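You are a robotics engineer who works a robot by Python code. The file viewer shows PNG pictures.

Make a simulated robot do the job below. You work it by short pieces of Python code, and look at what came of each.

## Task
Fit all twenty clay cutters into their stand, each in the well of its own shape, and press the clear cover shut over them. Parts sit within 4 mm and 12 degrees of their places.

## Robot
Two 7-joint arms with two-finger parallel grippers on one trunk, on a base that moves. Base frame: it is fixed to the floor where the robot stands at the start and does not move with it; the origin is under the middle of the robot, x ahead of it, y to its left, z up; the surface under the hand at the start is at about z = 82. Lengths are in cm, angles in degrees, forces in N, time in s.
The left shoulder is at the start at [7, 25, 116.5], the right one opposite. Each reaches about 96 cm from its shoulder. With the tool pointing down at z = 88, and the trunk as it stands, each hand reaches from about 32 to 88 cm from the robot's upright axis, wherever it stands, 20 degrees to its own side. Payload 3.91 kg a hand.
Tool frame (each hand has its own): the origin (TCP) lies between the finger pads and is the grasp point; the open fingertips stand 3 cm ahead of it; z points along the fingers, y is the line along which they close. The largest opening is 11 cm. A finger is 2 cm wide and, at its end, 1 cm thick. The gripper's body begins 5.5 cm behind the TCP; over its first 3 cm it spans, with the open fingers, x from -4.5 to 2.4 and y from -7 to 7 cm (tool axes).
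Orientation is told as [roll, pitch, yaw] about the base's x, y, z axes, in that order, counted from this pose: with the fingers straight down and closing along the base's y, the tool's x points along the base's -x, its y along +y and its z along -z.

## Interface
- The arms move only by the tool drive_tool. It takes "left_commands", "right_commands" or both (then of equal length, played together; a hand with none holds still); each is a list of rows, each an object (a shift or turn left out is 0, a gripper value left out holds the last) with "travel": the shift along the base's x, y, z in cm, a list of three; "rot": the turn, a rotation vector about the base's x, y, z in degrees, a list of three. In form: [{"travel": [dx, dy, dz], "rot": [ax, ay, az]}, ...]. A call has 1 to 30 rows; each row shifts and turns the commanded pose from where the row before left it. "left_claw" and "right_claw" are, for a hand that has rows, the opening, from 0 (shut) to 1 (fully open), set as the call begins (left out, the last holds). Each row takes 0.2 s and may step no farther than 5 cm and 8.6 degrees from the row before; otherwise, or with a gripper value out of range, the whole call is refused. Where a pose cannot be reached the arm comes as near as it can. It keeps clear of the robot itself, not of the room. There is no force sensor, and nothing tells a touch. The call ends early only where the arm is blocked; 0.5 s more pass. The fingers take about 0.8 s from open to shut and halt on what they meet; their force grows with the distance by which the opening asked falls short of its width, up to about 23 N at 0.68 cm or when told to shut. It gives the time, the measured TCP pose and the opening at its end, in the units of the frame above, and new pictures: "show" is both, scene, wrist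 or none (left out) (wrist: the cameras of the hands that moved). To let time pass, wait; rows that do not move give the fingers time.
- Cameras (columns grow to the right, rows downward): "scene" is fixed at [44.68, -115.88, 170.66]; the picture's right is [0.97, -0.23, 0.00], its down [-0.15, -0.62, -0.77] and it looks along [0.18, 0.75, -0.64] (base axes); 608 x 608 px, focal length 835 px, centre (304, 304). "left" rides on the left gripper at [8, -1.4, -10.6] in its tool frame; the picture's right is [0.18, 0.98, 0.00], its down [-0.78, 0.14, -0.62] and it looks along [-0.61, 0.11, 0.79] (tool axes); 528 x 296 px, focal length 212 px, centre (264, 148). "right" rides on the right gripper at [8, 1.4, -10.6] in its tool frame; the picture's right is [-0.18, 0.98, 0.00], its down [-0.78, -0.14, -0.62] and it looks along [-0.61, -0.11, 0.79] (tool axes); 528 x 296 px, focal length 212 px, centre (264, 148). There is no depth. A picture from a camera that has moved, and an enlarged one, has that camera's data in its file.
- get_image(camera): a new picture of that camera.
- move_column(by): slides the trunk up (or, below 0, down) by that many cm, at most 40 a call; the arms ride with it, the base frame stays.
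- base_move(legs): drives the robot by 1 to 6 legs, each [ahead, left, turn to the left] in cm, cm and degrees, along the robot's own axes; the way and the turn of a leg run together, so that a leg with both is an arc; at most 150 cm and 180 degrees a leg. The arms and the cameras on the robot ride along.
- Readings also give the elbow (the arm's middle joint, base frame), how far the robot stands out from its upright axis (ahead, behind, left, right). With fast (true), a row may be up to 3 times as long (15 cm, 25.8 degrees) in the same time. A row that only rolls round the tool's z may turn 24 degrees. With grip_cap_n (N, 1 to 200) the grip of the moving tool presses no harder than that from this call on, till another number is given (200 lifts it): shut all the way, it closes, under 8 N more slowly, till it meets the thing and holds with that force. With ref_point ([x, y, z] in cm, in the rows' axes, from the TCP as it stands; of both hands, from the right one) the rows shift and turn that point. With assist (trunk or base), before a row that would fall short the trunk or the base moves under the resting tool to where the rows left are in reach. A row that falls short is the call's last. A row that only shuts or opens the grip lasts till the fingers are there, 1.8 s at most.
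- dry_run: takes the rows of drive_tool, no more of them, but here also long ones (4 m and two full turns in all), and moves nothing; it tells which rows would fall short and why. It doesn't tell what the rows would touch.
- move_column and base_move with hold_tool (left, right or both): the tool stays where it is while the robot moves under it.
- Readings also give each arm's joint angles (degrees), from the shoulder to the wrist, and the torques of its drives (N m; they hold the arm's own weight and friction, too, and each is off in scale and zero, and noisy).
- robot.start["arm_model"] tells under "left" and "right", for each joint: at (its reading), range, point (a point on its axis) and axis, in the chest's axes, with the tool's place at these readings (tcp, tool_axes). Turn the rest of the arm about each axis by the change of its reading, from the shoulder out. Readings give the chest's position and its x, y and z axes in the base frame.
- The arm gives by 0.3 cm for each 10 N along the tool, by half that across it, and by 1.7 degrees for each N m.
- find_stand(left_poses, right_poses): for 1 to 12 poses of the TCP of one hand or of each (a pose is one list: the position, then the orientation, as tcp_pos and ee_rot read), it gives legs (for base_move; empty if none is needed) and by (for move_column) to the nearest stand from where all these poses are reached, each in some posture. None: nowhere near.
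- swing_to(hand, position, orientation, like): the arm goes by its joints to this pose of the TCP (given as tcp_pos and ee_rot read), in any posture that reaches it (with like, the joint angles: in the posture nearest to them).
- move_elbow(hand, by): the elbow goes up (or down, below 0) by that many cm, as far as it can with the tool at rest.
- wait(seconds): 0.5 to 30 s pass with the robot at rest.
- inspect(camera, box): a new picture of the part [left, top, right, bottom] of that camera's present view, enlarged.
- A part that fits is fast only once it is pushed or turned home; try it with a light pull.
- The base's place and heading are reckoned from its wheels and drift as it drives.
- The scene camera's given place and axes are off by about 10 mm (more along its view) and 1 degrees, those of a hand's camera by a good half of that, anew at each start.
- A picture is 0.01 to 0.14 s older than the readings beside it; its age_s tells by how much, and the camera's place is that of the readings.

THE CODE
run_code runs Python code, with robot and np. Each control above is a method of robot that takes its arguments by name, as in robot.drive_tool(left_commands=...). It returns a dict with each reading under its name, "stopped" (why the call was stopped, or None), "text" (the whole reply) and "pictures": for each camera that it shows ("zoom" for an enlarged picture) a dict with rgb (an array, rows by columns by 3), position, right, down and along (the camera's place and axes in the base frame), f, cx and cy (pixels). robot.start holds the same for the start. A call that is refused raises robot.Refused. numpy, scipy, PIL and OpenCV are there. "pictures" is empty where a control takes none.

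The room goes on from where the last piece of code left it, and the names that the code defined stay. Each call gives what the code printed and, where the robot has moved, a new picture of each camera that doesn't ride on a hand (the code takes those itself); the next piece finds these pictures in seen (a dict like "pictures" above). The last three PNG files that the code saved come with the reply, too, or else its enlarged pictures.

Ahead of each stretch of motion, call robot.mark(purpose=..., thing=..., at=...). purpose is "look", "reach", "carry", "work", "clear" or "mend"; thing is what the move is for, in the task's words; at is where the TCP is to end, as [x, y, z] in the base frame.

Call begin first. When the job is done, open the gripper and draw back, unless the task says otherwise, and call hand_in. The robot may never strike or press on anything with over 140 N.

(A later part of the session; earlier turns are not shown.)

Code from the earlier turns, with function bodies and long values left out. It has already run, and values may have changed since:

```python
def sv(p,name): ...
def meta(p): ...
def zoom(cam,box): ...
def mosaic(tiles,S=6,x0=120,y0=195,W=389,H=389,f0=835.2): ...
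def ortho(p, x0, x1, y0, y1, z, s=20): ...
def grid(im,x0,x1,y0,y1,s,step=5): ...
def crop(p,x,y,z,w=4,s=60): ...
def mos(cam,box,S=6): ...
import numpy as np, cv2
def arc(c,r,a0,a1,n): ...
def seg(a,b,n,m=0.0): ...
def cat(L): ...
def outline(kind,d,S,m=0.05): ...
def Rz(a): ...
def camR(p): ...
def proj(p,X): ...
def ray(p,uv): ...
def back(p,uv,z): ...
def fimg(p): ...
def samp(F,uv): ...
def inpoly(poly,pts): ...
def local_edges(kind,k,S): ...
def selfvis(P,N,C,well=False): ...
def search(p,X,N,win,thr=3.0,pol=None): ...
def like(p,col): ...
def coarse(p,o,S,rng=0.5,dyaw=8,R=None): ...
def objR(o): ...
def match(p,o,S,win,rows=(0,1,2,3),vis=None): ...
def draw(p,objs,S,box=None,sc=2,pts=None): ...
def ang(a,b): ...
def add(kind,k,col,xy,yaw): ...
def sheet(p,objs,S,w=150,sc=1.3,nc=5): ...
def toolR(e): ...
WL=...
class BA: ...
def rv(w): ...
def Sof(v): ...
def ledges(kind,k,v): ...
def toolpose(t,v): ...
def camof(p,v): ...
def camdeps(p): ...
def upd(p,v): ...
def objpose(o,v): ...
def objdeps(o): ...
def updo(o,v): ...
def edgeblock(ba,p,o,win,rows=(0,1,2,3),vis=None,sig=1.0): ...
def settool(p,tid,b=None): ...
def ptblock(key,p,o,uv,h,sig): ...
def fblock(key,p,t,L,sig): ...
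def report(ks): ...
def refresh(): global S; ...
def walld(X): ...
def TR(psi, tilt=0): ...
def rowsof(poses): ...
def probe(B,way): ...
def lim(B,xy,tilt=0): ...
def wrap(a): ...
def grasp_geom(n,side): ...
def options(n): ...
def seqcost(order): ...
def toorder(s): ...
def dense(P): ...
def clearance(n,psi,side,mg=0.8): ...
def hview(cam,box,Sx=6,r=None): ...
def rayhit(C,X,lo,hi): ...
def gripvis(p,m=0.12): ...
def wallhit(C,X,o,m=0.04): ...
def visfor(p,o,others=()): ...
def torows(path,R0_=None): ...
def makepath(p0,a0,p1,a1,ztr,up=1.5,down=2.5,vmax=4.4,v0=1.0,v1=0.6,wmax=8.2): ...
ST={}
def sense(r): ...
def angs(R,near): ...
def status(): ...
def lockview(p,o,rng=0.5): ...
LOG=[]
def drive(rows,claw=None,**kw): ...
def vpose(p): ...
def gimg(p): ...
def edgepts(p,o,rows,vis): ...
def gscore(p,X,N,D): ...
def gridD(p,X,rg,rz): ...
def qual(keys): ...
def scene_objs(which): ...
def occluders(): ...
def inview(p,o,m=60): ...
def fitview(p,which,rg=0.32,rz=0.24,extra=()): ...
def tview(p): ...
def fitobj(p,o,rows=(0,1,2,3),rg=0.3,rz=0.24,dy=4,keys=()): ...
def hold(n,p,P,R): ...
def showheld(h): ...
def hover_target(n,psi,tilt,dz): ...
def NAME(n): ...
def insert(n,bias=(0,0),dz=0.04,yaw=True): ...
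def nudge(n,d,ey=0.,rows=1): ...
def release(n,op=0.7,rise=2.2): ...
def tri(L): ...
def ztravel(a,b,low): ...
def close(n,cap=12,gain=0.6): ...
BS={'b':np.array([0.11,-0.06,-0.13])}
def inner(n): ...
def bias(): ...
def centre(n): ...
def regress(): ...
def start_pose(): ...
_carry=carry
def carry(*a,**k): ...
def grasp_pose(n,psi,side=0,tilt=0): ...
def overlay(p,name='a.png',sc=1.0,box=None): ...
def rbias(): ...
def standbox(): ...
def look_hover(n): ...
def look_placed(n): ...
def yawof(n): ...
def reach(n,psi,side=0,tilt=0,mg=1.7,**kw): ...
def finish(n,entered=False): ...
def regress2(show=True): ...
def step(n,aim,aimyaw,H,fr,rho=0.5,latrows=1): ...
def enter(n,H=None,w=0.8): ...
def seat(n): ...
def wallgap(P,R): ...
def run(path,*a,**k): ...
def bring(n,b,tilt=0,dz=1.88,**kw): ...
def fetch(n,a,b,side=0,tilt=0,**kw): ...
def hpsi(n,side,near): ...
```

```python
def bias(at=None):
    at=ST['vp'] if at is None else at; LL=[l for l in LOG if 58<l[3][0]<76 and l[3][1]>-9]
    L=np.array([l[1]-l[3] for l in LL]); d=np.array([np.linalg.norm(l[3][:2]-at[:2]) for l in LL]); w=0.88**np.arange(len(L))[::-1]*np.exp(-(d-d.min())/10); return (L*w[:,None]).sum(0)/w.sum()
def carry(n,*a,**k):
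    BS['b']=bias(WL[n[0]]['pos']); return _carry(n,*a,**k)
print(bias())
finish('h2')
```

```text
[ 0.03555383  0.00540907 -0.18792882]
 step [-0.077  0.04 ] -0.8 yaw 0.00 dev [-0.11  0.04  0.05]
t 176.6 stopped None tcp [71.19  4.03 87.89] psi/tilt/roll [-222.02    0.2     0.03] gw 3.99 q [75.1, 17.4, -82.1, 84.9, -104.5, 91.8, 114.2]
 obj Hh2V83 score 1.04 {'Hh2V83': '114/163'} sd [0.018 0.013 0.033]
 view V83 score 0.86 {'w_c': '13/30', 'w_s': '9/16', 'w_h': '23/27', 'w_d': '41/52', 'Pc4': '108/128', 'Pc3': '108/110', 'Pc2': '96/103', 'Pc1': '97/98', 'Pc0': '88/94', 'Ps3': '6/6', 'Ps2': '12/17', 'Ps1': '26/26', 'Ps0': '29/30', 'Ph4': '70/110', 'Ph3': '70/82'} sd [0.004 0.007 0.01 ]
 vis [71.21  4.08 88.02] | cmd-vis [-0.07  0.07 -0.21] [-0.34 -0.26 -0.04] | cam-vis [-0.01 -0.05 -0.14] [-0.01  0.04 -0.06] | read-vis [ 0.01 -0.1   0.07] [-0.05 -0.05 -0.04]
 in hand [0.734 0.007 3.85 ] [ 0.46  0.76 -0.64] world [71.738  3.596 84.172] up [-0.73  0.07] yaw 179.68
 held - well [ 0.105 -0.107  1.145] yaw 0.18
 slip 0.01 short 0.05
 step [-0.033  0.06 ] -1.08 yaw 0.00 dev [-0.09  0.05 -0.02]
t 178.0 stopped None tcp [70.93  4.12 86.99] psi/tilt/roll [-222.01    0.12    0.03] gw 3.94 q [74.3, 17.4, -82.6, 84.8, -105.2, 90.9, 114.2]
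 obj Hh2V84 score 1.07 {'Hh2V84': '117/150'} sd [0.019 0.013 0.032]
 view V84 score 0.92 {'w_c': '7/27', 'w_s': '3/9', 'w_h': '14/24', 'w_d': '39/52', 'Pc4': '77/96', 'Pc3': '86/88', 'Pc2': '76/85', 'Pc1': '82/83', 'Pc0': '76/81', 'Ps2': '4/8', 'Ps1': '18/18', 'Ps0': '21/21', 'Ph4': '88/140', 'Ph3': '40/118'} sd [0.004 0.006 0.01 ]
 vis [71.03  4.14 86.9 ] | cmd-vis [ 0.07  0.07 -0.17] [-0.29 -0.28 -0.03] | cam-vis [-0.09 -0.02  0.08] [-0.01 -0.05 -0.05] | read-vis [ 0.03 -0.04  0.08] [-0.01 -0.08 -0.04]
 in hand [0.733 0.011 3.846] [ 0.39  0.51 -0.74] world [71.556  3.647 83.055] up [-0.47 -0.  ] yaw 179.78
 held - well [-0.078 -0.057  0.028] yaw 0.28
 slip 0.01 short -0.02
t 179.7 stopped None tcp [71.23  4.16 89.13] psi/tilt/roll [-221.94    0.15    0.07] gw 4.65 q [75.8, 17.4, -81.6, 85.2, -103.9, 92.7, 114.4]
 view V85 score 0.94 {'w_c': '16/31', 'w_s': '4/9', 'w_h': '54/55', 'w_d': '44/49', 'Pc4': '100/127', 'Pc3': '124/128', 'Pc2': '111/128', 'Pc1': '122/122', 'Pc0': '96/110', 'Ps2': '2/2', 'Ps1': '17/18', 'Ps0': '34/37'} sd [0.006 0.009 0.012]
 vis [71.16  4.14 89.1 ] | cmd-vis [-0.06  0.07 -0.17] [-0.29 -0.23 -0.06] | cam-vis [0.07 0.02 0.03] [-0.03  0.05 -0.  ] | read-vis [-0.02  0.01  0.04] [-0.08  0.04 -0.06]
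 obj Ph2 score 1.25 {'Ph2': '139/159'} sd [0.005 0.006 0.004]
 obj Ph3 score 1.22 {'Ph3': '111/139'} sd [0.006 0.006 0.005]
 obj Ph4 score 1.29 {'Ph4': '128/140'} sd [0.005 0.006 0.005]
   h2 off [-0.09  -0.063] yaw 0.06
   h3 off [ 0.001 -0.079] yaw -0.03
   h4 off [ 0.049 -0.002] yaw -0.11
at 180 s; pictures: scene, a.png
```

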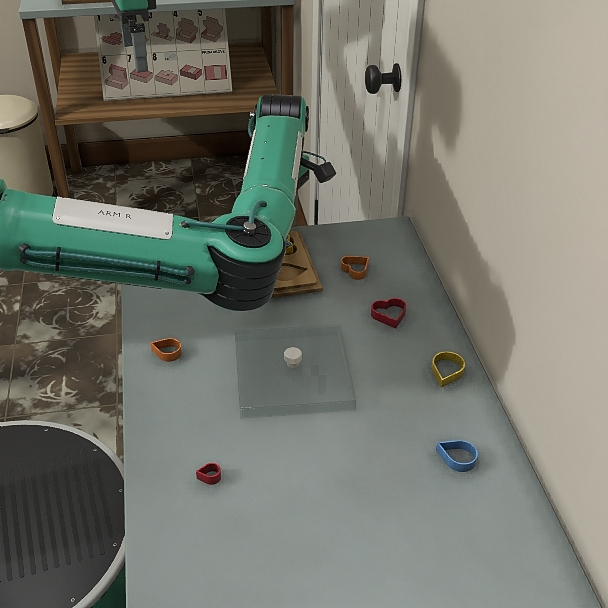

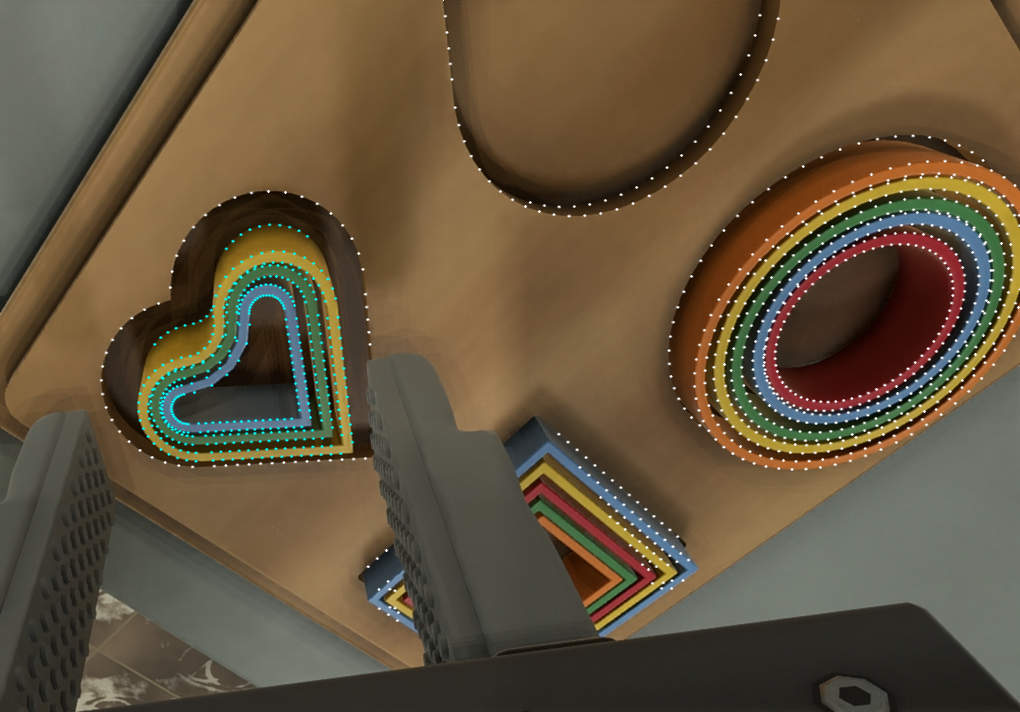

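```python
fetch('h1',hpsi('h1',1,-198.8),-41.8,1)
```

```text
t 181.9 stopped None tcp [82.6  -4.84 85.8 ] psi/tilt/roll [-198.94    0.45   -0.17] gw 6.27 q [76.2, 20.1, -82.4, 65.8, -102.6, 86.9, 70.0]
 view V86 score 0.87 {'o_h1': '179/200'} sd [0.014 0.011 0.026]
 vis [82.56 -4.83 85.84] | cmd-vis [ 0.04  0.25 -0.19] [-0.21 -0.38  0.03] | cam-vis [ 0.04 -0.01 -0.04] [-0.02 -0.03  0.01] | read-vis [0.12 0.07 0.03] [-0.1  -0.05  0.05]
 target-vis [ 0.02  0.22 -0.  ]
t 183.1 stopped None tcp [82.61 -4.59 85.7 ] psi/tilt/roll [-198.87    0.56    0.14] gw 4.53 q [76.3, 19.7, -82.5, 65.1, -102.5, 87.1, 69.9]
 expected width 4.60 corr [ 0.01  0.13 -0.  ]
 obj Hh1V87 score 1.04 {'Hh1V87': '158/178'} sd [0.021 0.008 0.032]
 view V87 score 0.00 {} sd [0.12 0.12 0.12]
 in hand [-0.782  0.007  3.685] [0.03 0.13 0.21] world [81.829 -4.339 82.028] up [0.05 0.3 ] yaw 22.29
t 188.6 stopped None tcp [71.11  4.07 88.7 ] psi/tilt/roll [-41.65   0.22  -0.16] gw 4.52 q [80.7, 17.9, -89.3, 85.4, -98.9, 87.2, -64.7]
 obj Hh1V88 score 1.02 {'Hh1V88': '149/171'} sd [0.02  0.008 0.03 ]
 view V88 score 0.92 {'w_c': '24/29', 'w_s': '4/4', 'w_h': '31/32', 'w_d': '18/20', 'Pc4': '113/128', 'Pc3': '126/128', 'Pc2': '120/128', 'Pc1': '127/128', 'Pc0': '126/128', 'Ps4': '87/114', 'Ps3': '68/103', 'Ps2': '56/98', 'Ps1': '67/93', 'Ps0': '63/90', 'Ph4': '62/79', 'Ph3': '36/78', 'Ph2': '69/83'} sd [0.005 0.004 0.007]
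 vis [71.08  3.99 88.64] | cmd-vis [-0.08  0.21 -0.23] [0.24 0.06 0.01] | cam-vis [0.03 0.08 0.06] [ 0.03 -0.09  0.01] | read-vis [ 0.03 -0.06 -0.06] [ 0.24 -0.24  0.07]
 in hand [-0.785  0.007  3.693] [-0.03 -0.03  0.11] world [71.665  3.454 84.947] up [ 0.22 -0.16] yaw 179.59
 held - well [ 0.032 -0.249  1.921] yaw 0.09
 held - inner [ 0.122 -0.186] yaw 0.03
at 189 s; pictures: scene, a.png
```

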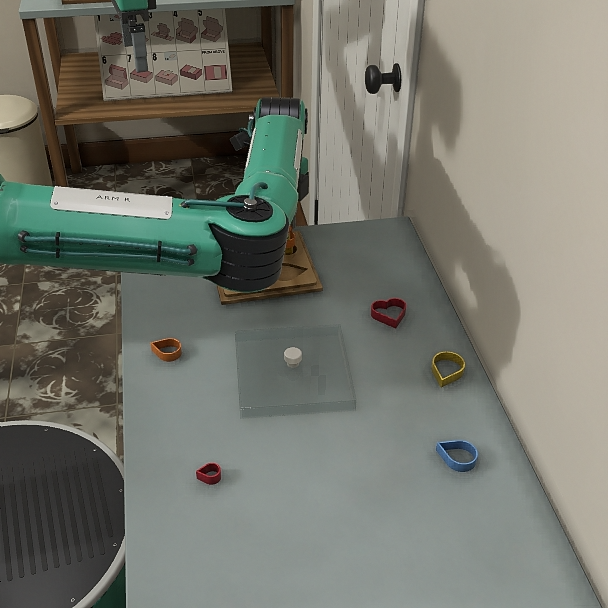

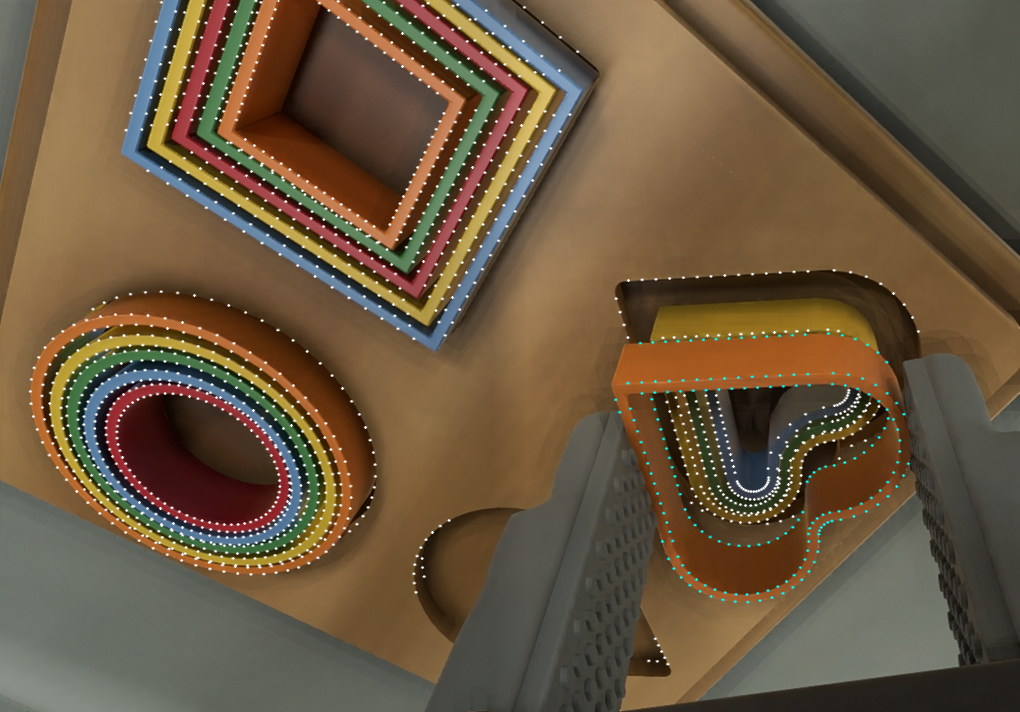

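```python
def align(n,H=1.74,rho=0.7):
    io,iy=inner(n); step(n,io*0.8,iy*0.8,H,(0.5,0.5),rho,2); print(' held - inner',(ST['e'][:2]-io).round(3),'yaw %.2f'%(ST['ey']-iy))
align('h1')
```

```text
step [-0.072  0.136] -0.15 yaw 0.00 dev [-0.08  0.16 -0.04]
t 189.4 stopped None tcp [70.98  4.29 88.42] psi/tilt/roll [-41.6    0.12  -0.03] gw 4.52 q [80.5, 17.6, -89.4, 85.4, -99.1, 87.1, -64.4]
 obj Hh1V89 score 1.05 {'Hh1V89': '159/174'} sd [0.019 0.008 0.028]
 view V89 score 0.89 {'w_c': '25/31', 'w_s': '5/5', 'w_h': '24/24', 'w_d': '13/13', 'Pc4': '114/128', 'Pc3': '126/128', 'Pc2': '119/128', 'Pc1': '127/128', 'Pc0': '126/128', 'Ps4': '88/125', 'Ps3': '75/114', 'Ps2': '61/106', 'Ps1': '71/101', 'Ps0': '68/96', 'Ph4': '92/114', 'Ph3': '51/89', 'Ph2': '63/80'} sd [0.005 0.004 0.007]
 vis [70.94  4.25 88.4 ] | cmd-vis [-0.01  0.08 -0.15] [0.22 0.04 0.01] | cam-vis [0.05 0.03 0.01] [ 0.18 -0.11  0.08] | read-vis [-0.04 -0.03  0.21] [ 0.22 -0.26  0.07]
 in hand [-0.782  0.006  3.692] [0.02 0.03 0.12] world [71.522  3.721 84.713] up [ 0.32 -0.18] yaw 179.57
 held - well [-0.111  0.018  1.687] yaw 0.07
 slip 0.00 short -0.05
 held - inner [-0.021  0.081] yaw 0.01
at 189 s; pictures: scene, a.png
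```

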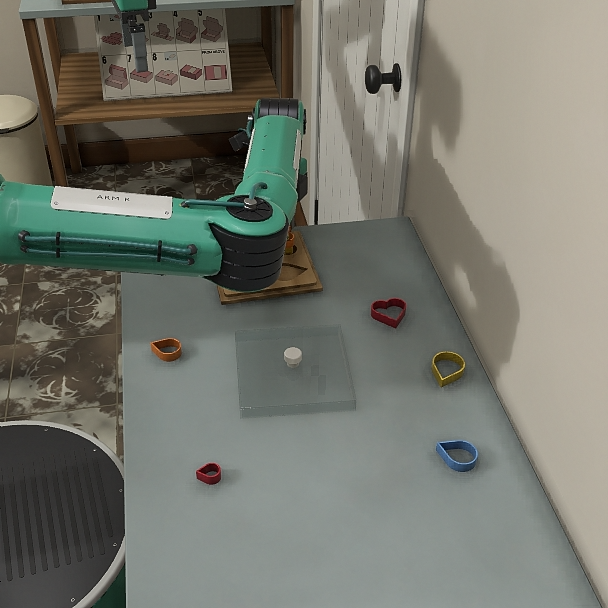

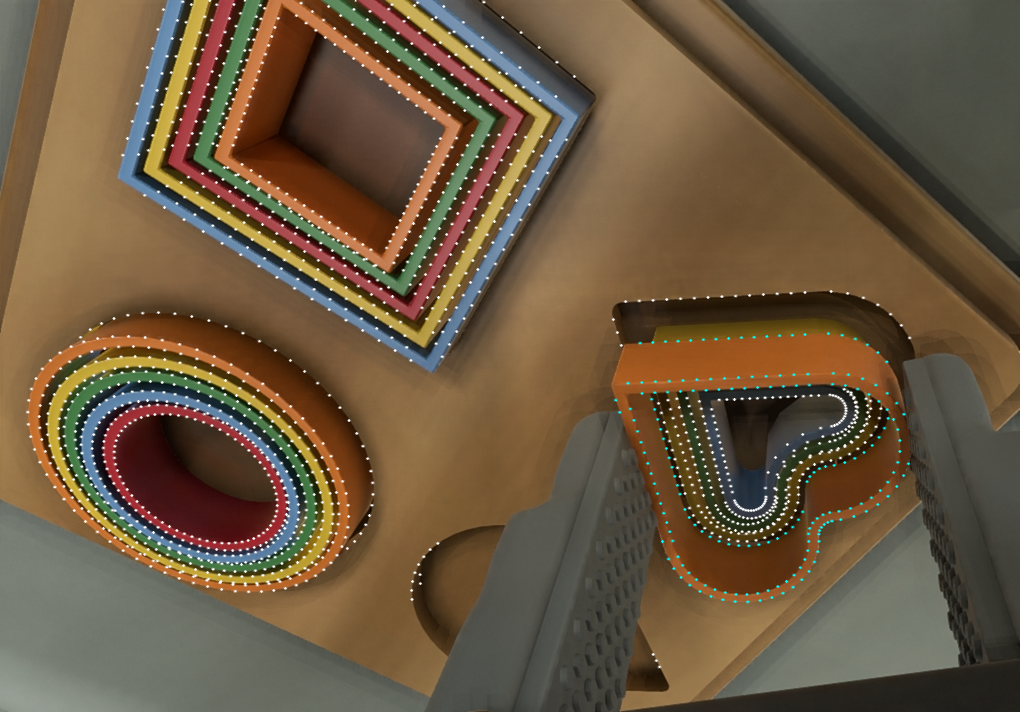

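```python
finish('h1')
```

```text
step [ 0.04  -0.072] -0.61 yaw 0.00 dev [-0.01  0.03  0.04]
t 190.5 stopped None tcp [71.07  4.22 87.89] psi/tilt/roll [-41.63   0.21  -0.16] gw 4.52 q [80.2, 17.5, -89.6, 85.0, -99.4, 86.6, -64.6]
 obj Hh1V90 score 1.03 {'Hh1V90': '149/170'} sd [0.019 0.008 0.028]
 view V90 score 0.90 {'w_c': '22/30', 'w_s': '5/5', 'w_h': '24/24', 'w_d': '13/13', 'Pc4': '111/128', 'Pc3': '126/128', 'Pc2': '118/128', 'Pc1': '128/128', 'Pc0': '122/123', 'Ps4': '89/125', 'Ps3': '64/113', 'Ps2': '59/103', 'Ps1': '70/98', 'Ps0': '68/96', 'Ph4': '90/139', 'Ph3': '75/121', 'Ph2': '67/78'} sd [0.005 0.004 0.007]
 vis [71.03  4.24 87.85] | cmd-vis [-0.07  0.02 -0.21] [0.22 0.05 0.02] | cam-vis [ 0.03 -0.02  0.04] [ 0.01 -0.09  0.06] | read-vis [-0.05  0.1   0.09] [ 0.22 -0.26  0.08]
 in hand [-0.784  0.007  3.691] [-0.07 -0.03  0.1 ] world [71.621  3.711 84.16 ] up [ 0.2  -0.21] yaw 179.58
 held - well [-0.012  0.007  1.134] yaw 0.08
 slip 0.00 short 0.03
 step [0.051 0.014] -1.07 yaw 0.00 dev [-0.06 -0.03 -0.02]
t 191.9 stopped None tcp [71.15  4.19 86.75] psi/tilt/roll [-41.56   0.2   -0.07] gw 4.52 q [79.4, 17.4, -90.1, 84.2, -100.1, 85.8, -65.1]
 obj Hh1V91 score 0.98 {'Hh1V91': '146/159'} sd [0.018 0.01  0.026]
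 view V91 score 0.94 {'w_c': '20/31', 'w_s': '5/5', 'w_h': '23/24', 'w_d': '16/17', 'Pc4': '113/128', 'Pc3': '122/124', 'Pc2': '102/110', 'Pc1': '100/102', 'Pc0': '94/96', 'Ps4': '79/124', 'Ps3': '61/111', 'Ps2': '65/103', 'Ps1': '63/98', 'Ps0': '69/95', 'Ph4': '123/140', 'Ph3': '81/137', 'Ph2': '52/97'} sd [0.003 0.003 0.007]
 vis [71.19  4.23 86.73] | cmd-vis [-0.17  0.06 -0.16] [ 0.22  0.07 -0.02] | cam-vis [-0.04 -0.03  0.02] [ 0.09 -0.12  0.08] | read-vis [-0.06 -0.04  0.03] [ 0.22 -0.23  0.04]
 in hand [-0.783  0.01   3.688] [-0.17 -0.02  0.06] world [71.779  3.694 83.043] up [ 0.12 -0.29] yaw 179.66
 held - well [ 0.146 -0.009  0.016] yaw 0.17
 slip 0.01 short -0.03
 step [-0.068  0.007] 0.0 yaw 0.00 dev [-0.14  0.    0.03]
t 192.7 stopped None tcp [70.98  4.35 86.62] psi/tilt/roll [-41.61   0.36  -0.05] gw 4.52 q [79.3, 17.3, -90.2, 84.5, -100.3, 85.7, -64.7]
 obj Hh1V92 score 1.02 {'Hh1V92': '140/159'} sd [0.018 0.01  0.026]
 view V92 score 0.94 {'w_c': '19/30', 'w_s': '5/5', 'w_h': '25/26', 'w_d': '13/15', 'Pc4': '113/128', 'Pc3': '126/128', 'Pc2': '101/110', 'Pc1': '101/102', 'Pc0': '95/96', 'Ps4': '81/126', 'Ps3': '65/114', 'Ps2': '65/106', 'Ps1': '70/101', 'Ps0': '73/98', 'Ph4': '128/140', 'Ph3': '80/137', 'Ph2': '46/103'} sd [0.003 0.003 0.007]
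 vis [71.11  4.27 86.67] | cmd-vis [-0.16  0.02 -0.09] [0.25 0.17 0.03] | cam-vis [-0.13  0.09 -0.05] [ 0.03 -0.16  0.07] | read-vis [-0.13 -0.01  0.09] [ 0.19 -0.21 -0.01]
 in hand [-0.782  0.011  3.672] [-0.19 -0.26  0.05] world [71.708  3.735 83.002] up [-0.16 -0.11] yaw 179.63
 held - well [ 0.075  0.031 -0.024] yaw 0.13
 slip 0.02 short -0.06
t 194.3 stopped None tcp [70.87  4.38 89.01] psi/tilt/roll [-41.63   0.26  -0.13] gw 5.33 q [81.0, 17.5, -89.2, 85.4, -98.8, 87.5, -64.3]
 view V93 score 0.96 {'w_c': '23/31', 'w_s': '5/5', 'w_h': '43/44', 'w_d': '10/10', 'Pc4': '112/128', 'Pc3': '128/128', 'Pc2': '118/128', 'Pc1': '128/128', 'Pc0': '126/128', 'Ps4': '99/125', 'Ps3': '77/112', 'Ps2': '69/103', 'Ps1': '86/98', 'Ps0': '67/95'} sd [0.006 0.005 0.013]
 vis [70.98  4.31 88.96] | cmd-vis [-0.03 -0.02 -0.18] [0.25 0.22 0.01] | cam-vis [-0.11  0.07  0.05] [0.04 0.02 0.04] | read-vis [-0.07 -0.04  0.1 ] [ 0.11 -0.09 -0.03]
 obj Ph1 score 1.23 {'Ph1': '155/159'} sd [0.006 0.006 0.004]
 obj Ph2 score 1.29 {'Ph2': '140/140'} sd [0.005 0.006 0.004]
 obj Ph3 score 1.19 {'Ph3': '115/138'} sd [0.006 0.006 0.005]
 obj Ph4 score 1.28 {'Ph4': '136/140'} sd [0.006 0.006 0.005]
   h1 off [0.035 0.054] yaw 0.03
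   h2 off [0.07  0.032] yaw 0.04
   h3 off [ 0.027 -0.065] yaw 0.26
   h4 off [ 0.064 -0.007] yaw -0.14
at 194 s; pictures: scene, a.png
```

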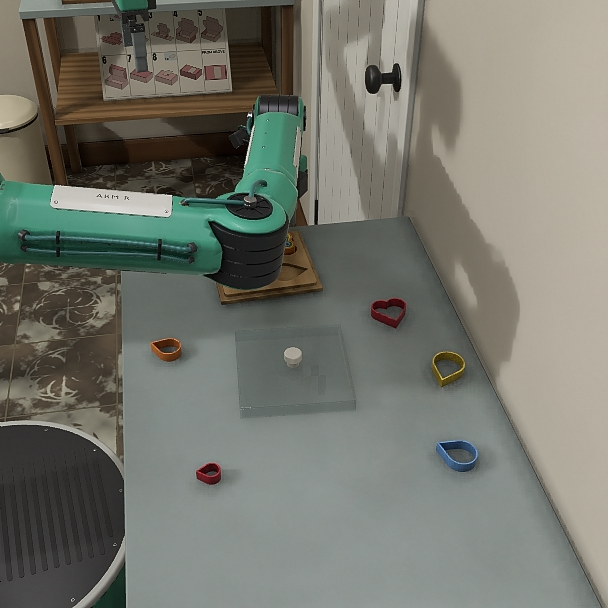

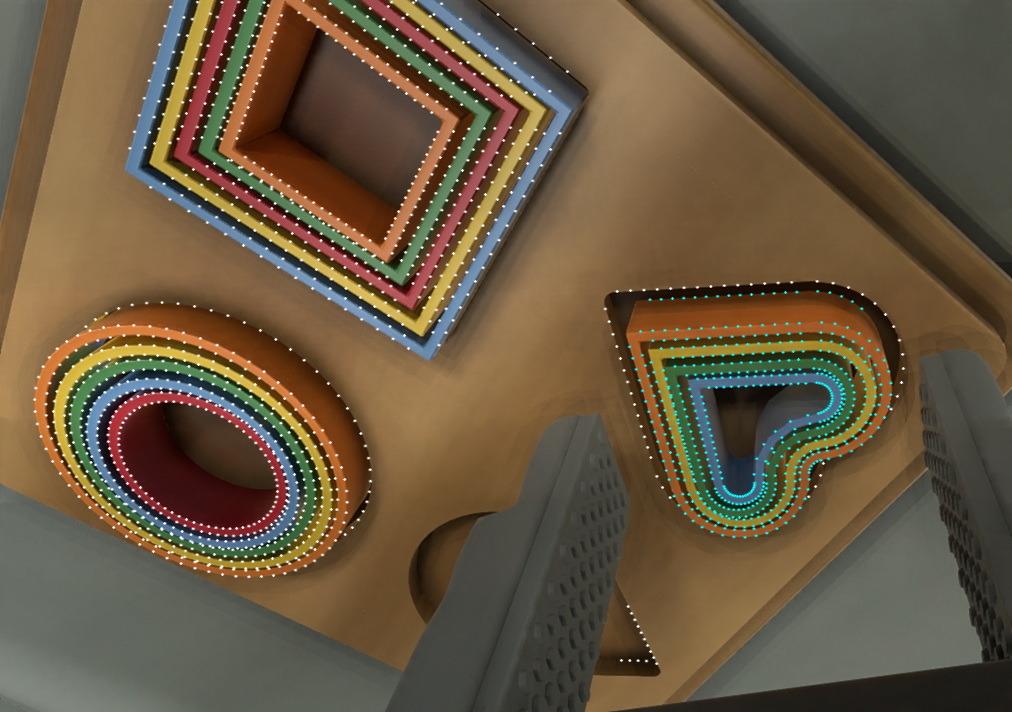

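```python
fetch('h0',hpsi('h0',-1,-48.2),-139.1,-1)
```

```text
t 197.0 stopped None tcp [ 84.67 -17.13  85.91] psi/tilt/roll [-48.17   0.08  -0.33] gw 6.9 q [79.3, 31.5, -87.7, 67.0, -97.3, 83.4, -90.1]
 view V94 score 0.80 {'o_h0': '146/186'} sd [0.01  0.011 0.022]
 vis [ 84.76 -17.12  85.93] | cmd-vis [-0.05  0.09 -0.27] [ 0.48 -0.18 -0.01] | cam-vis [-0.09 -0.01 -0.02] [ 0.07  0.02 -0.01] | read-vis [-0.08 -0.04 -0.02] [ 0.07 -0.01 -0.04]
 target-vis [-0.    0.04 -0.1 ]
t 198.3 stopped None tcp [ 84.82 -16.94  85.9 ] psi/tilt/roll [-48.15   0.12   0.05] gw 5.14 q [79.2, 31.5, -87.7, 67.1, -97.4, 83.1, -90.1]
 expected width 5.20 corr [0. 0. 0.]
 obj Hh0V95 score 1.11 {'Hh0V95': '132/161'} sd [0.016 0.008 0.028]
 in hand [0.774 0.004 3.856] [0.53 0.4  0.08] world [ 84.317 -16.359  82.037] up [ 0.39 -0.23] yaw -89.58
t 202.4 stopped None tcp [71.09  3.15 88.97] psi/tilt/roll [-138.94    0.14   -0.15] gw 5.14 q [78.7, 19.0, -86.5, 86.2, -100.6, 89.1, 31.9]
 obj Hh0V96 score 1.06 {'Hh0V96': '126/148'} sd [0.015 0.008 0.026]
 view V96 score 0.78 {'w_s': '0/5', 'w_h': '22/24', 'w_d': '21/23', 'Ps4': '15/15', 'Ps3': '17/17', 'Ps2': '18/18', 'Ps1': '19/19', 'Ps0': '20/20', 'Ph4': '75/103', 'Ph3': '73/105', 'Ph2': '61/85', 'Ph1': '48/65'} sd [0.006 0.008 0.011]
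 vis [71.08  3.17 88.82] | cmd-vis [-0.05  0.11 -0.23] [ 0.09 -0.36 -0.18] | cam-vis [ 0.01 -0.02  0.15] [ 0.13  0.01 -0.06] | read-vis [-0.03 -0.05 -0.06] [0.05 0.02 0.08]
 in hand [0.777 0.01  3.854] [0.47 0.62 0.02] world [71.655  3.662 84.963] up [-0.3  -0.49] yaw 179.74
 held - well [ 0.022 -0.041  1.936] yaw 0.25
 held - inner [-0.014 -0.095] yaw 0.22
at 202 s; pictures: scene, a.png
```

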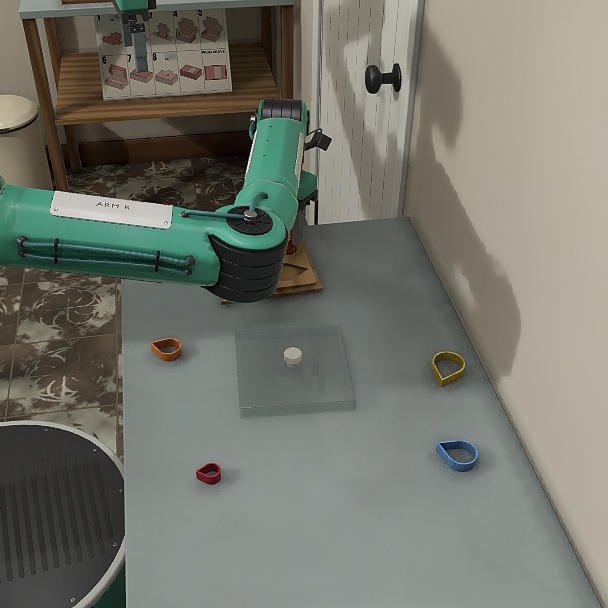

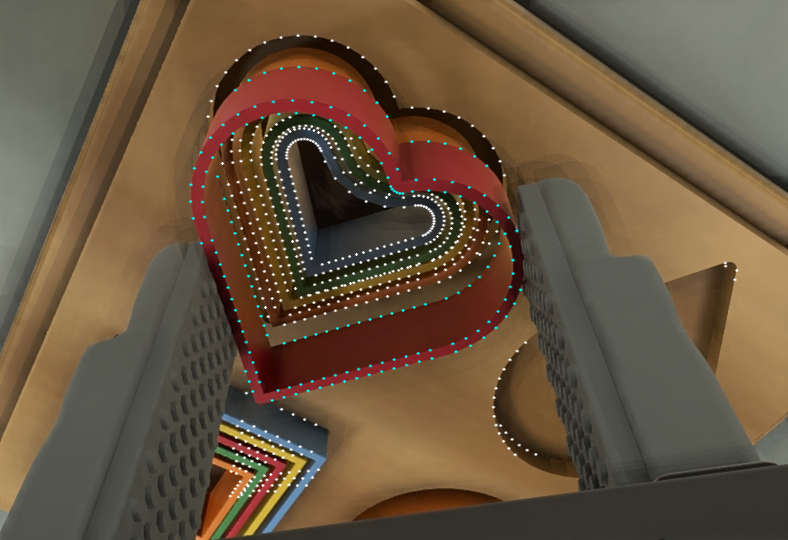

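```python
finish('h0')
```

```text
step [0.008 0.051] -1.12 yaw 0.00 dev [-0.01  0.06 -0.05]
t 203.7 stopped None tcp [71.08  3.35 87.49] psi/tilt/roll [-138.89    0.18   -0.08] gw 5.14 q [77.9, 18.8, -87.0, 85.6, -101.4, 88.1, 31.6]
 obj Hh0V97 score 1.07 {'Hh0V97': '106/140'} sd [0.016 0.008 0.027]
 view V97 score 0.78 {'w_s': '0/7', 'w_h': '13/16', 'w_d': '12/12', 'Ps3': '3/3', 'Ps2': '6/6', 'Ps1': '9/9', 'Ps0': '12/12', 'Ph4': '109/138', 'Ph3': '91/139', 'Ph2': '90/140', 'Ph1': '63/92'} sd [0.005 0.006 0.012]
 vis [71.15  3.25 87.59] | cmd-vis [-0.11  0.08 -0.12] [ 0.13 -0.42 -0.14] | cam-vis [-0.07  0.1  -0.1 ] [ 0.09 -0.06  0.04] | read-vis [0.12 0.08 0.07] [ 0.15 -0.11  0.13]
 in hand [0.787 0.019 3.849] [ 0.12  0.85 -0.01] world [71.735  3.745 83.733] up [-0.65 -0.33] yaw 179.72
 held - well [0.101 0.041 0.706] yaw 0.23
 slip 0.02 short -0.07
 step [-0.068 -0.046] -0.69 yaw 0.00 dev [-0.06  0.02  0.05]
t 205.1 stopped None tcp [71.03  3.2  87.15] psi/tilt/roll [-138.95    0.24   -0.1 ] gw 5.14 q [77.4, 18.8, -87.3, 85.7, -101.8, 87.7, 31.7]
 obj Hh0V98 score 0.94 {'Hh0V98': '108/136'} sd [0.017 0.009 0.028]
 view V98 score 0.85 {'w_s': '3/7', 'w_h': '10/18', 'w_d': '12/12', 'Ps2': '1/1', 'Ps1': '4/4', 'Ps0': '6/6', 'Ph4': '115/140', 'Ph3': '94/138', 'Ph2': '123/140', 'Ph1': '69/132'} sd [0.005 0.005 0.012]
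 vis [71.04  3.28 87.02] | cmd-vis [-0.07  0.01 -0.24] [ 0.18 -0.46 -0.13] | cam-vis [-0.01 -0.08  0.13] [ 0.11 -0.05 -0.01] | read-vis [-0.13 -0.08  0.07] [ 0.2  -0.16  0.14]
 in hand [0.754 0.006 3.884] [ 0.42  0.04 -0.05] world [71.59   3.754 83.127] up [0.21 0.02] yaw 179.76
 held - well [-0.043  0.05   0.101] yaw 0.27
 slip 0.04 short 0.05
t 206.8 stopped None tcp [71.02  3.23 89.18] psi/tilt/roll [-138.88    0.24   -0.1 ] gw 5.91 q [79.0, 19.0, -86.3, 86.5, -100.4, 89.4, 32.1]
 view V99 score 0.92 {'w_s': '2/9', 'w_h': '20/22', 'w_d': '22/24', 'Ps4': '30/30', 'Ps3': '29/29', 'Ps2': '29/29', 'Ps1': '28/28', 'Ps0': '27/27'} sd [0.01  0.013 0.016]
 vis [70.96  3.26 89.14] | cmd-vis [ 0.01  0.02 -0.17] [ 0.16 -0.37 -0.17] | cam-vis [ 0.06 -0.03  0.03] [0.09 0.04 0.02] | read-vis [0.06 0.06 0.2 ] [0.11 0.01 0.1 ]
 obj Ph0 score 1.03 {'Ph0': '116/141'} sd [0.005 0.006 0.004]
 obj Ph1 score 1.24 {'Ph1': '127/139'} sd [0.005 0.006 0.004]
 obj Ph2 score 1.27 {'Ph2': '134/140'} sd [0.005 0.006 0.004]
 obj Ph3 score 1.15 {'Ph3': '105/140'} sd [0.005 0.006 0.005]
 obj Ph4 score 1.23 {'Ph4': '126/140'} sd [0.005 0.006 0.005]
   h0 off [-0.061  0.024] yaw 0.31
   h1 off [0.004 0.066] yaw 0.26
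   h2 off [0.056 0.027] yaw 0.10
   h3 off [ 0.017 -0.067] yaw 0.35
   h4 off [ 0.052 -0.01 ] yaw -0.02
at 207 s; pictures: scene, a.png
```

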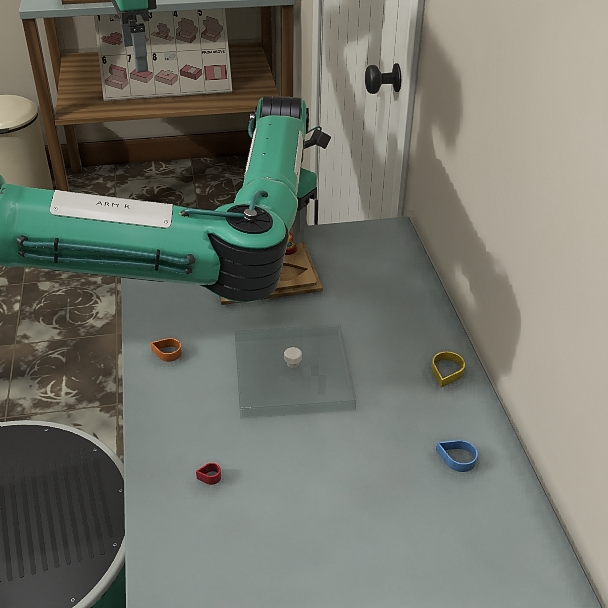

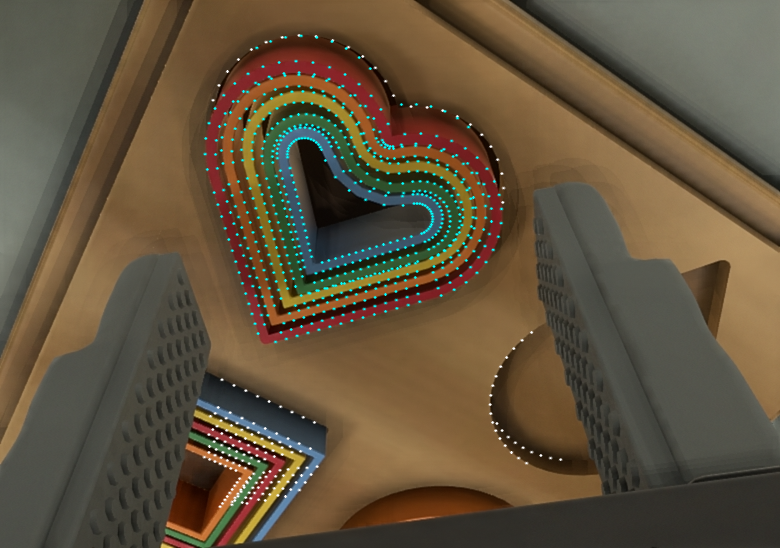

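```python
ST['dbg']=True
fetch('d4',-32,-206); ST['dbg']=False
```

```text
t 211.4 stopped None tcp [ 51.03 -43.24  86.02] psi/tilt/roll [-32.3   -0.05  -0.03] gw 4.04 q [69.4, 94.0, -90.1, 126.5, -101.5, 72.6, -107.5]
 view V100 score 0.84 {'o_d4': '172/180'} sd [0.017 0.016 0.038]
 vis [ 51.04 -43.25  85.97] | cmd-vis [ 0.05  0.01 -0.31] [0.05 0.09 0.27] | cam-vis [-0.01  0.01  0.06] [-0.01 -0.03  0.01] | read-vis [-0.07 -0.01  0.  ] [-0.01 -0.09  0.01]
 target-vis [ 0.09 -0.04 -0.13]
t 212.7 stopped None tcp [ 51.3  -43.13  85.82] psi/tilt/roll [-31.82   0.17   0.1 ] gw 2.37 q [69.2, 93.9, -90.0, 126.5, -101.8, 72.4, -107.7]
 expected width 2.39 corr [ 0.06 -0.02 -0.08]
 obj Hd4V101 score 1.06 {'Hd4V101': '156/162'} sd [0.026 0.01  0.043]
 in hand [-0.034  0.007  3.839] [ 0.03 -0.26 -0.12] world [ 51.343 -43.145  81.982] up [-0.49  0.17] yaw 173.81
t 219.5 stopped None tcp [69.82 -3.87 88.75] psi/tilt/roll [-206.21    0.08    0.25] gw 2.36 q [77.1, 29.1, -85.6, 95.3, -101.3, 89.2, 97.9]
 obj Hd4V102 score 0.99 {'Hd4V102': '135/160'} sd [0.024 0.011 0.041]
 view V102 score 0.95 {'w_c': '14/16', 'w_s': '3/3', 'w_h': '16/20', 'w_d': '40/40', 'Pc2': '7/7', 'Pc1': '13/13', 'Pc0': '20/22', 'Ph4': '134/136', 'Ph3': '110/120', 'Ph2': '107/108', 'Ph1': '99/100', 'Ph0': '73/86'} sd [0.01  0.006 0.011]
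 vis [69.76 -3.91 88.69] | cmd-vis [-0.04  0.07 -0.12] [-0.07 -0.16  0.01] | cam-vis [0.06 0.04 0.07] [-0.1  -0.07 -0.08] | read-vis [-0.02 -0.05  0.02] [ 0.    0.02 -0.07]
 in hand [-0.024  0.014  3.805] [-0.04 -0.1   0.08] world [69.715 -3.918 84.883] up [0.44 0.09] yaw -0.70
 held - well [-0.016 -0.041  1.856] yaw -0.22
 held - inner [-0.016 -0.041] yaw -0.22
at 220 s; pictures: scene, c.png, b.png, a.png
```

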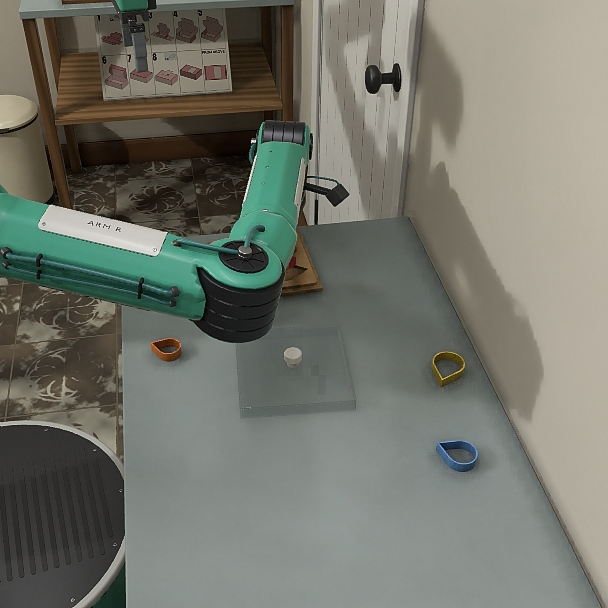

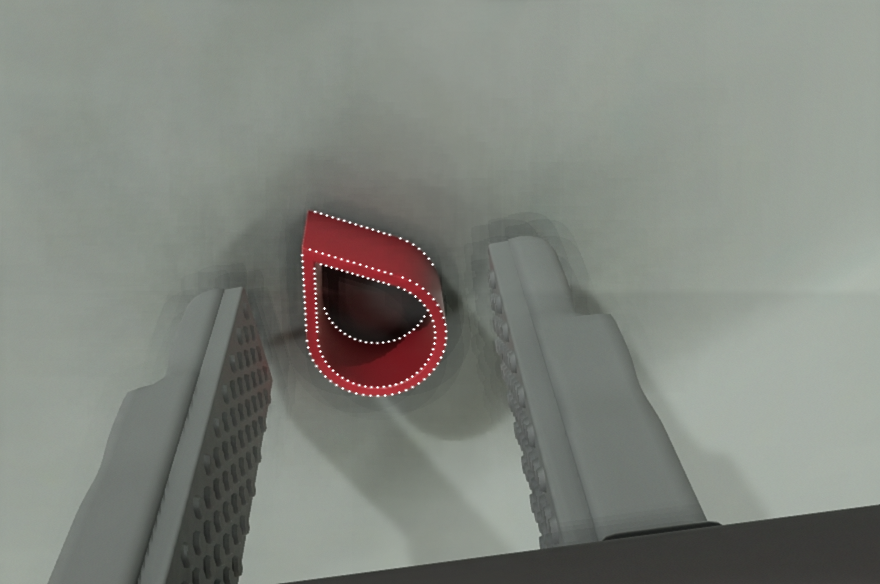

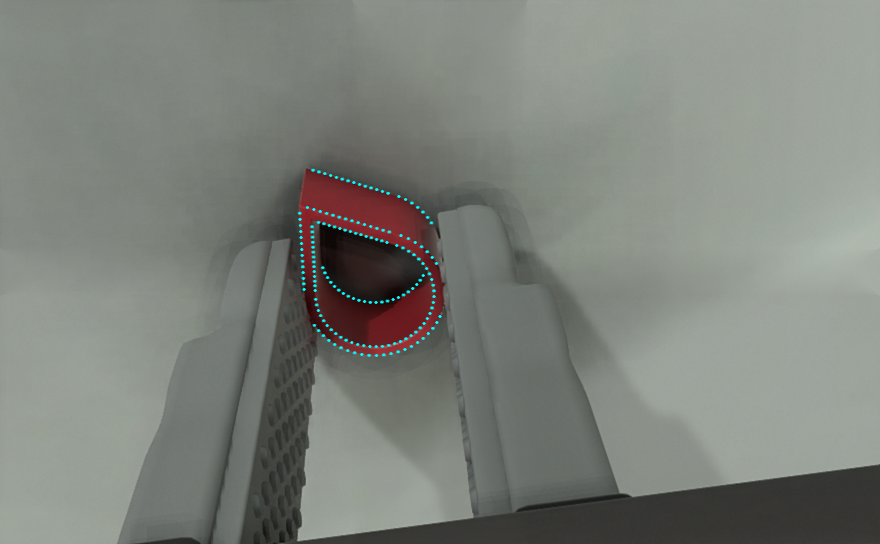

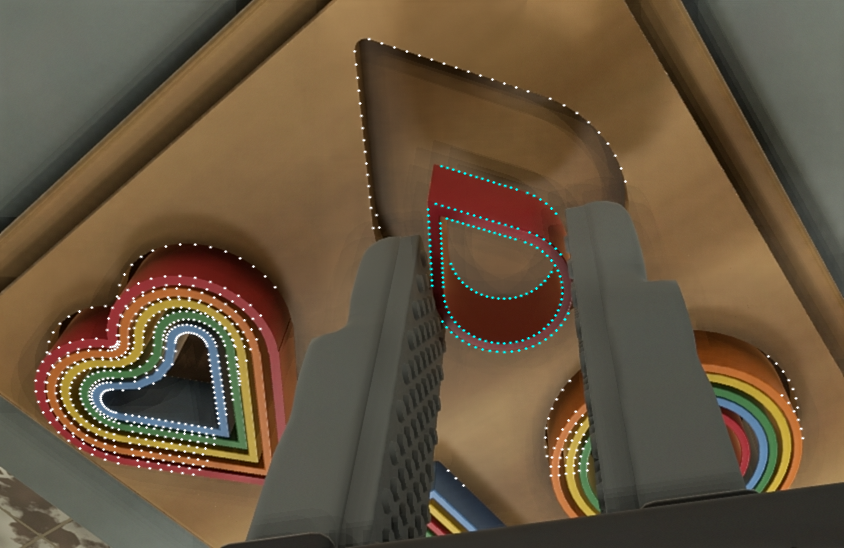

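```python
if finish('d4',True): fetch('d3',-158,-25.6)
```

```text
step [0.011 0.024] -1.84 yaw 0.00 dev [0.   0.02 0.04]
t 221.4 stopped None tcp [69.89 -3.84 87.04] psi/tilt/roll [-206.22    0.33    0.28] gw 2.36 q [75.8, 28.8, -86.3, 94.4, -102.6, 87.9, 97.6]
 obj Hd4V103 score 1.08 {'Hd4V103': '145/161'} sd [0.024 0.01  0.04 ]
 view V103 score 0.93 {'w_c': '11/12', 'w_h': '9/18', 'w_d': '54/63', 'Pc0': '1/5', 'Ph4': '131/135', 'Ph3': '105/117', 'Ph2': '107/107', 'Ph1': '97/98', 'Ph0': '75/86'} sd [0.008 0.005 0.012]
 vis [69.75 -3.81 86.94] | cmd-vis [-0.02 -0.01 -0.21] [-0.06 -0.32  0.01] | cam-vis [ 0.14 -0.03  0.1 ] [-0.01  0.01 -0.09] | read-vis [ 0.09 -0.03 -0.03] [ 0.01 -0.13 -0.07]
 in hand [-0.008  0.015  3.789] [ 0.03  0.12 -0.18] world [69.709 -3.824 83.148] up [0.36 0.13] yaw -0.44
 held - well [-0.021  0.053  0.122] yaw 0.04
 slip 0.02 short 0.07
t 222.9 stopped None tcp [69.73 -4.13 89.2 ] psi/tilt/roll [-206.03    0.27    0.24] gw 3.14 q [77.3, 29.2, -85.2, 95.4, -101.0, 89.7, 97.9]
 view V104 score 0.95 {'w_c': '10/12', 'w_s': '5/5', 'w_h': '17/19', 'w_d': '51/53', 'Pc4': '10/18', 'Pc3': '20/20', 'Pc2': '22/22', 'Pc1': '24/24', 'Pc0': '24/24', 'Ps0': '1/1', 'Ph4': '113/114', 'Ph3': '90/99', 'Ph2': '94/94', 'Ph1': '88/88', 'Ph0': '72/77'} sd [0.011 0.007 0.01 ]
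 vis [69.79 -4.01 89.12] | cmd-vis [-0.06  0.19 -0.19] [-0.12 -0.29 -0.  ] | cam-vis [-0.07 -0.12  0.08] [-0.06 -0.03  0.09] | read-vis [ 0.07 -0.01  0.01] [-0.05 -0.11 -0.08]
 obj Pd4 score 1.14 {'Pd4': '139/155'} sd [0.007 0.006 0.008]
   d4 off [0.046 0.036] yaw -0.12
t 225.3 stopped None tcp [52.02  6.52 85.77] psi/tilt/roll [-158.02    0.38   -0.1 ] gw 4.73 q [74.7, 16.7, -93.2, 112.2, -106.3, 88.5, 80.1]
 view V105 score 0.63 {'o_d3': '143/156'} sd [0.018 0.009 0.032]
 vis [51.99  6.48 85.73] | cmd-vis [-0.12  0.13 -0.08] [ 0.21 -0.37  0.01] | cam-vis [0.03 0.03 0.03] [0.   0.03 0.01] | read-vis [-0.04 -0.11 -0.01] [ 0.03 -0.04  0.02]
 target-vis [-0.08  0.07  0.1 ]
t 226.6 stopped None tcp [51.99  6.53 85.77] psi/tilt/roll [-158.09    0.35   -0.33] gw 2.93 q [74.6, 16.7, -93.1, 112.2, -106.3, 88.4, 80.0]
 expected width 2.99 corr [0. 0. 0.]
 obj Hd3V106 score 0.87 {'Hd3V106': '135/145'} sd [0.024 0.011 0.037]
 in hand [-0.037  0.005  3.636] [-0.14 -0.02 -0.04] world [51.924  6.523 82.132] up [ 0.06 -0.09] yaw -132.93
t 231.5 stopped None tcp [69.6  -3.89 88.58] psi/tilt/roll [-25.74   0.07  -0.12] gw 2.92 q [82.5, 29.2, -93.0, 95.5, -97.5, 84.1, -81.4]
 obj Hd3V107 score 1.02 {'Hd3V107': '149/160'} sd [0.021 0.011 0.034]
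 view V107 score 0.90 {'w_c': '8/11', 'w_h': '15/30', 'w_d': '26/27', 'Pc4': '42/83', 'Pc3': '64/80', 'Pc2': '46/76', 'Pc1': '68/74', 'Pc0': '63/74', 'Ph4': '130/140', 'Ph3': '110/139', 'Ph2': '131/140', 'Ph1': '122/140', 'Ph0': '87/132', 'Pd4': '51/64'} sd [0.005 0.006 0.007]
 vis [69.7  -3.89 88.57] | cmd-vis [-0.02  0.12 -0.21] [0.22 0.14 0.02] | cam-vis [-0.11  0.    0.01] [ 0.05 -0.06 -0.08] | read-vis [-0.02  0.    0.02] [-0.03 -0.04 -0.04]
 in hand [-0.023  0.008  3.632] [-0.27  0.07  0.13] world [69.725 -3.907 84.943] up [ 0.26 -0.32] yaw -0.67
 held - well [-0.005 -0.03   1.917] yaw -0.20
 held - inner [-0.052 -0.066] yaw -0.08
at 232 s; pictures: scene, a.png
```

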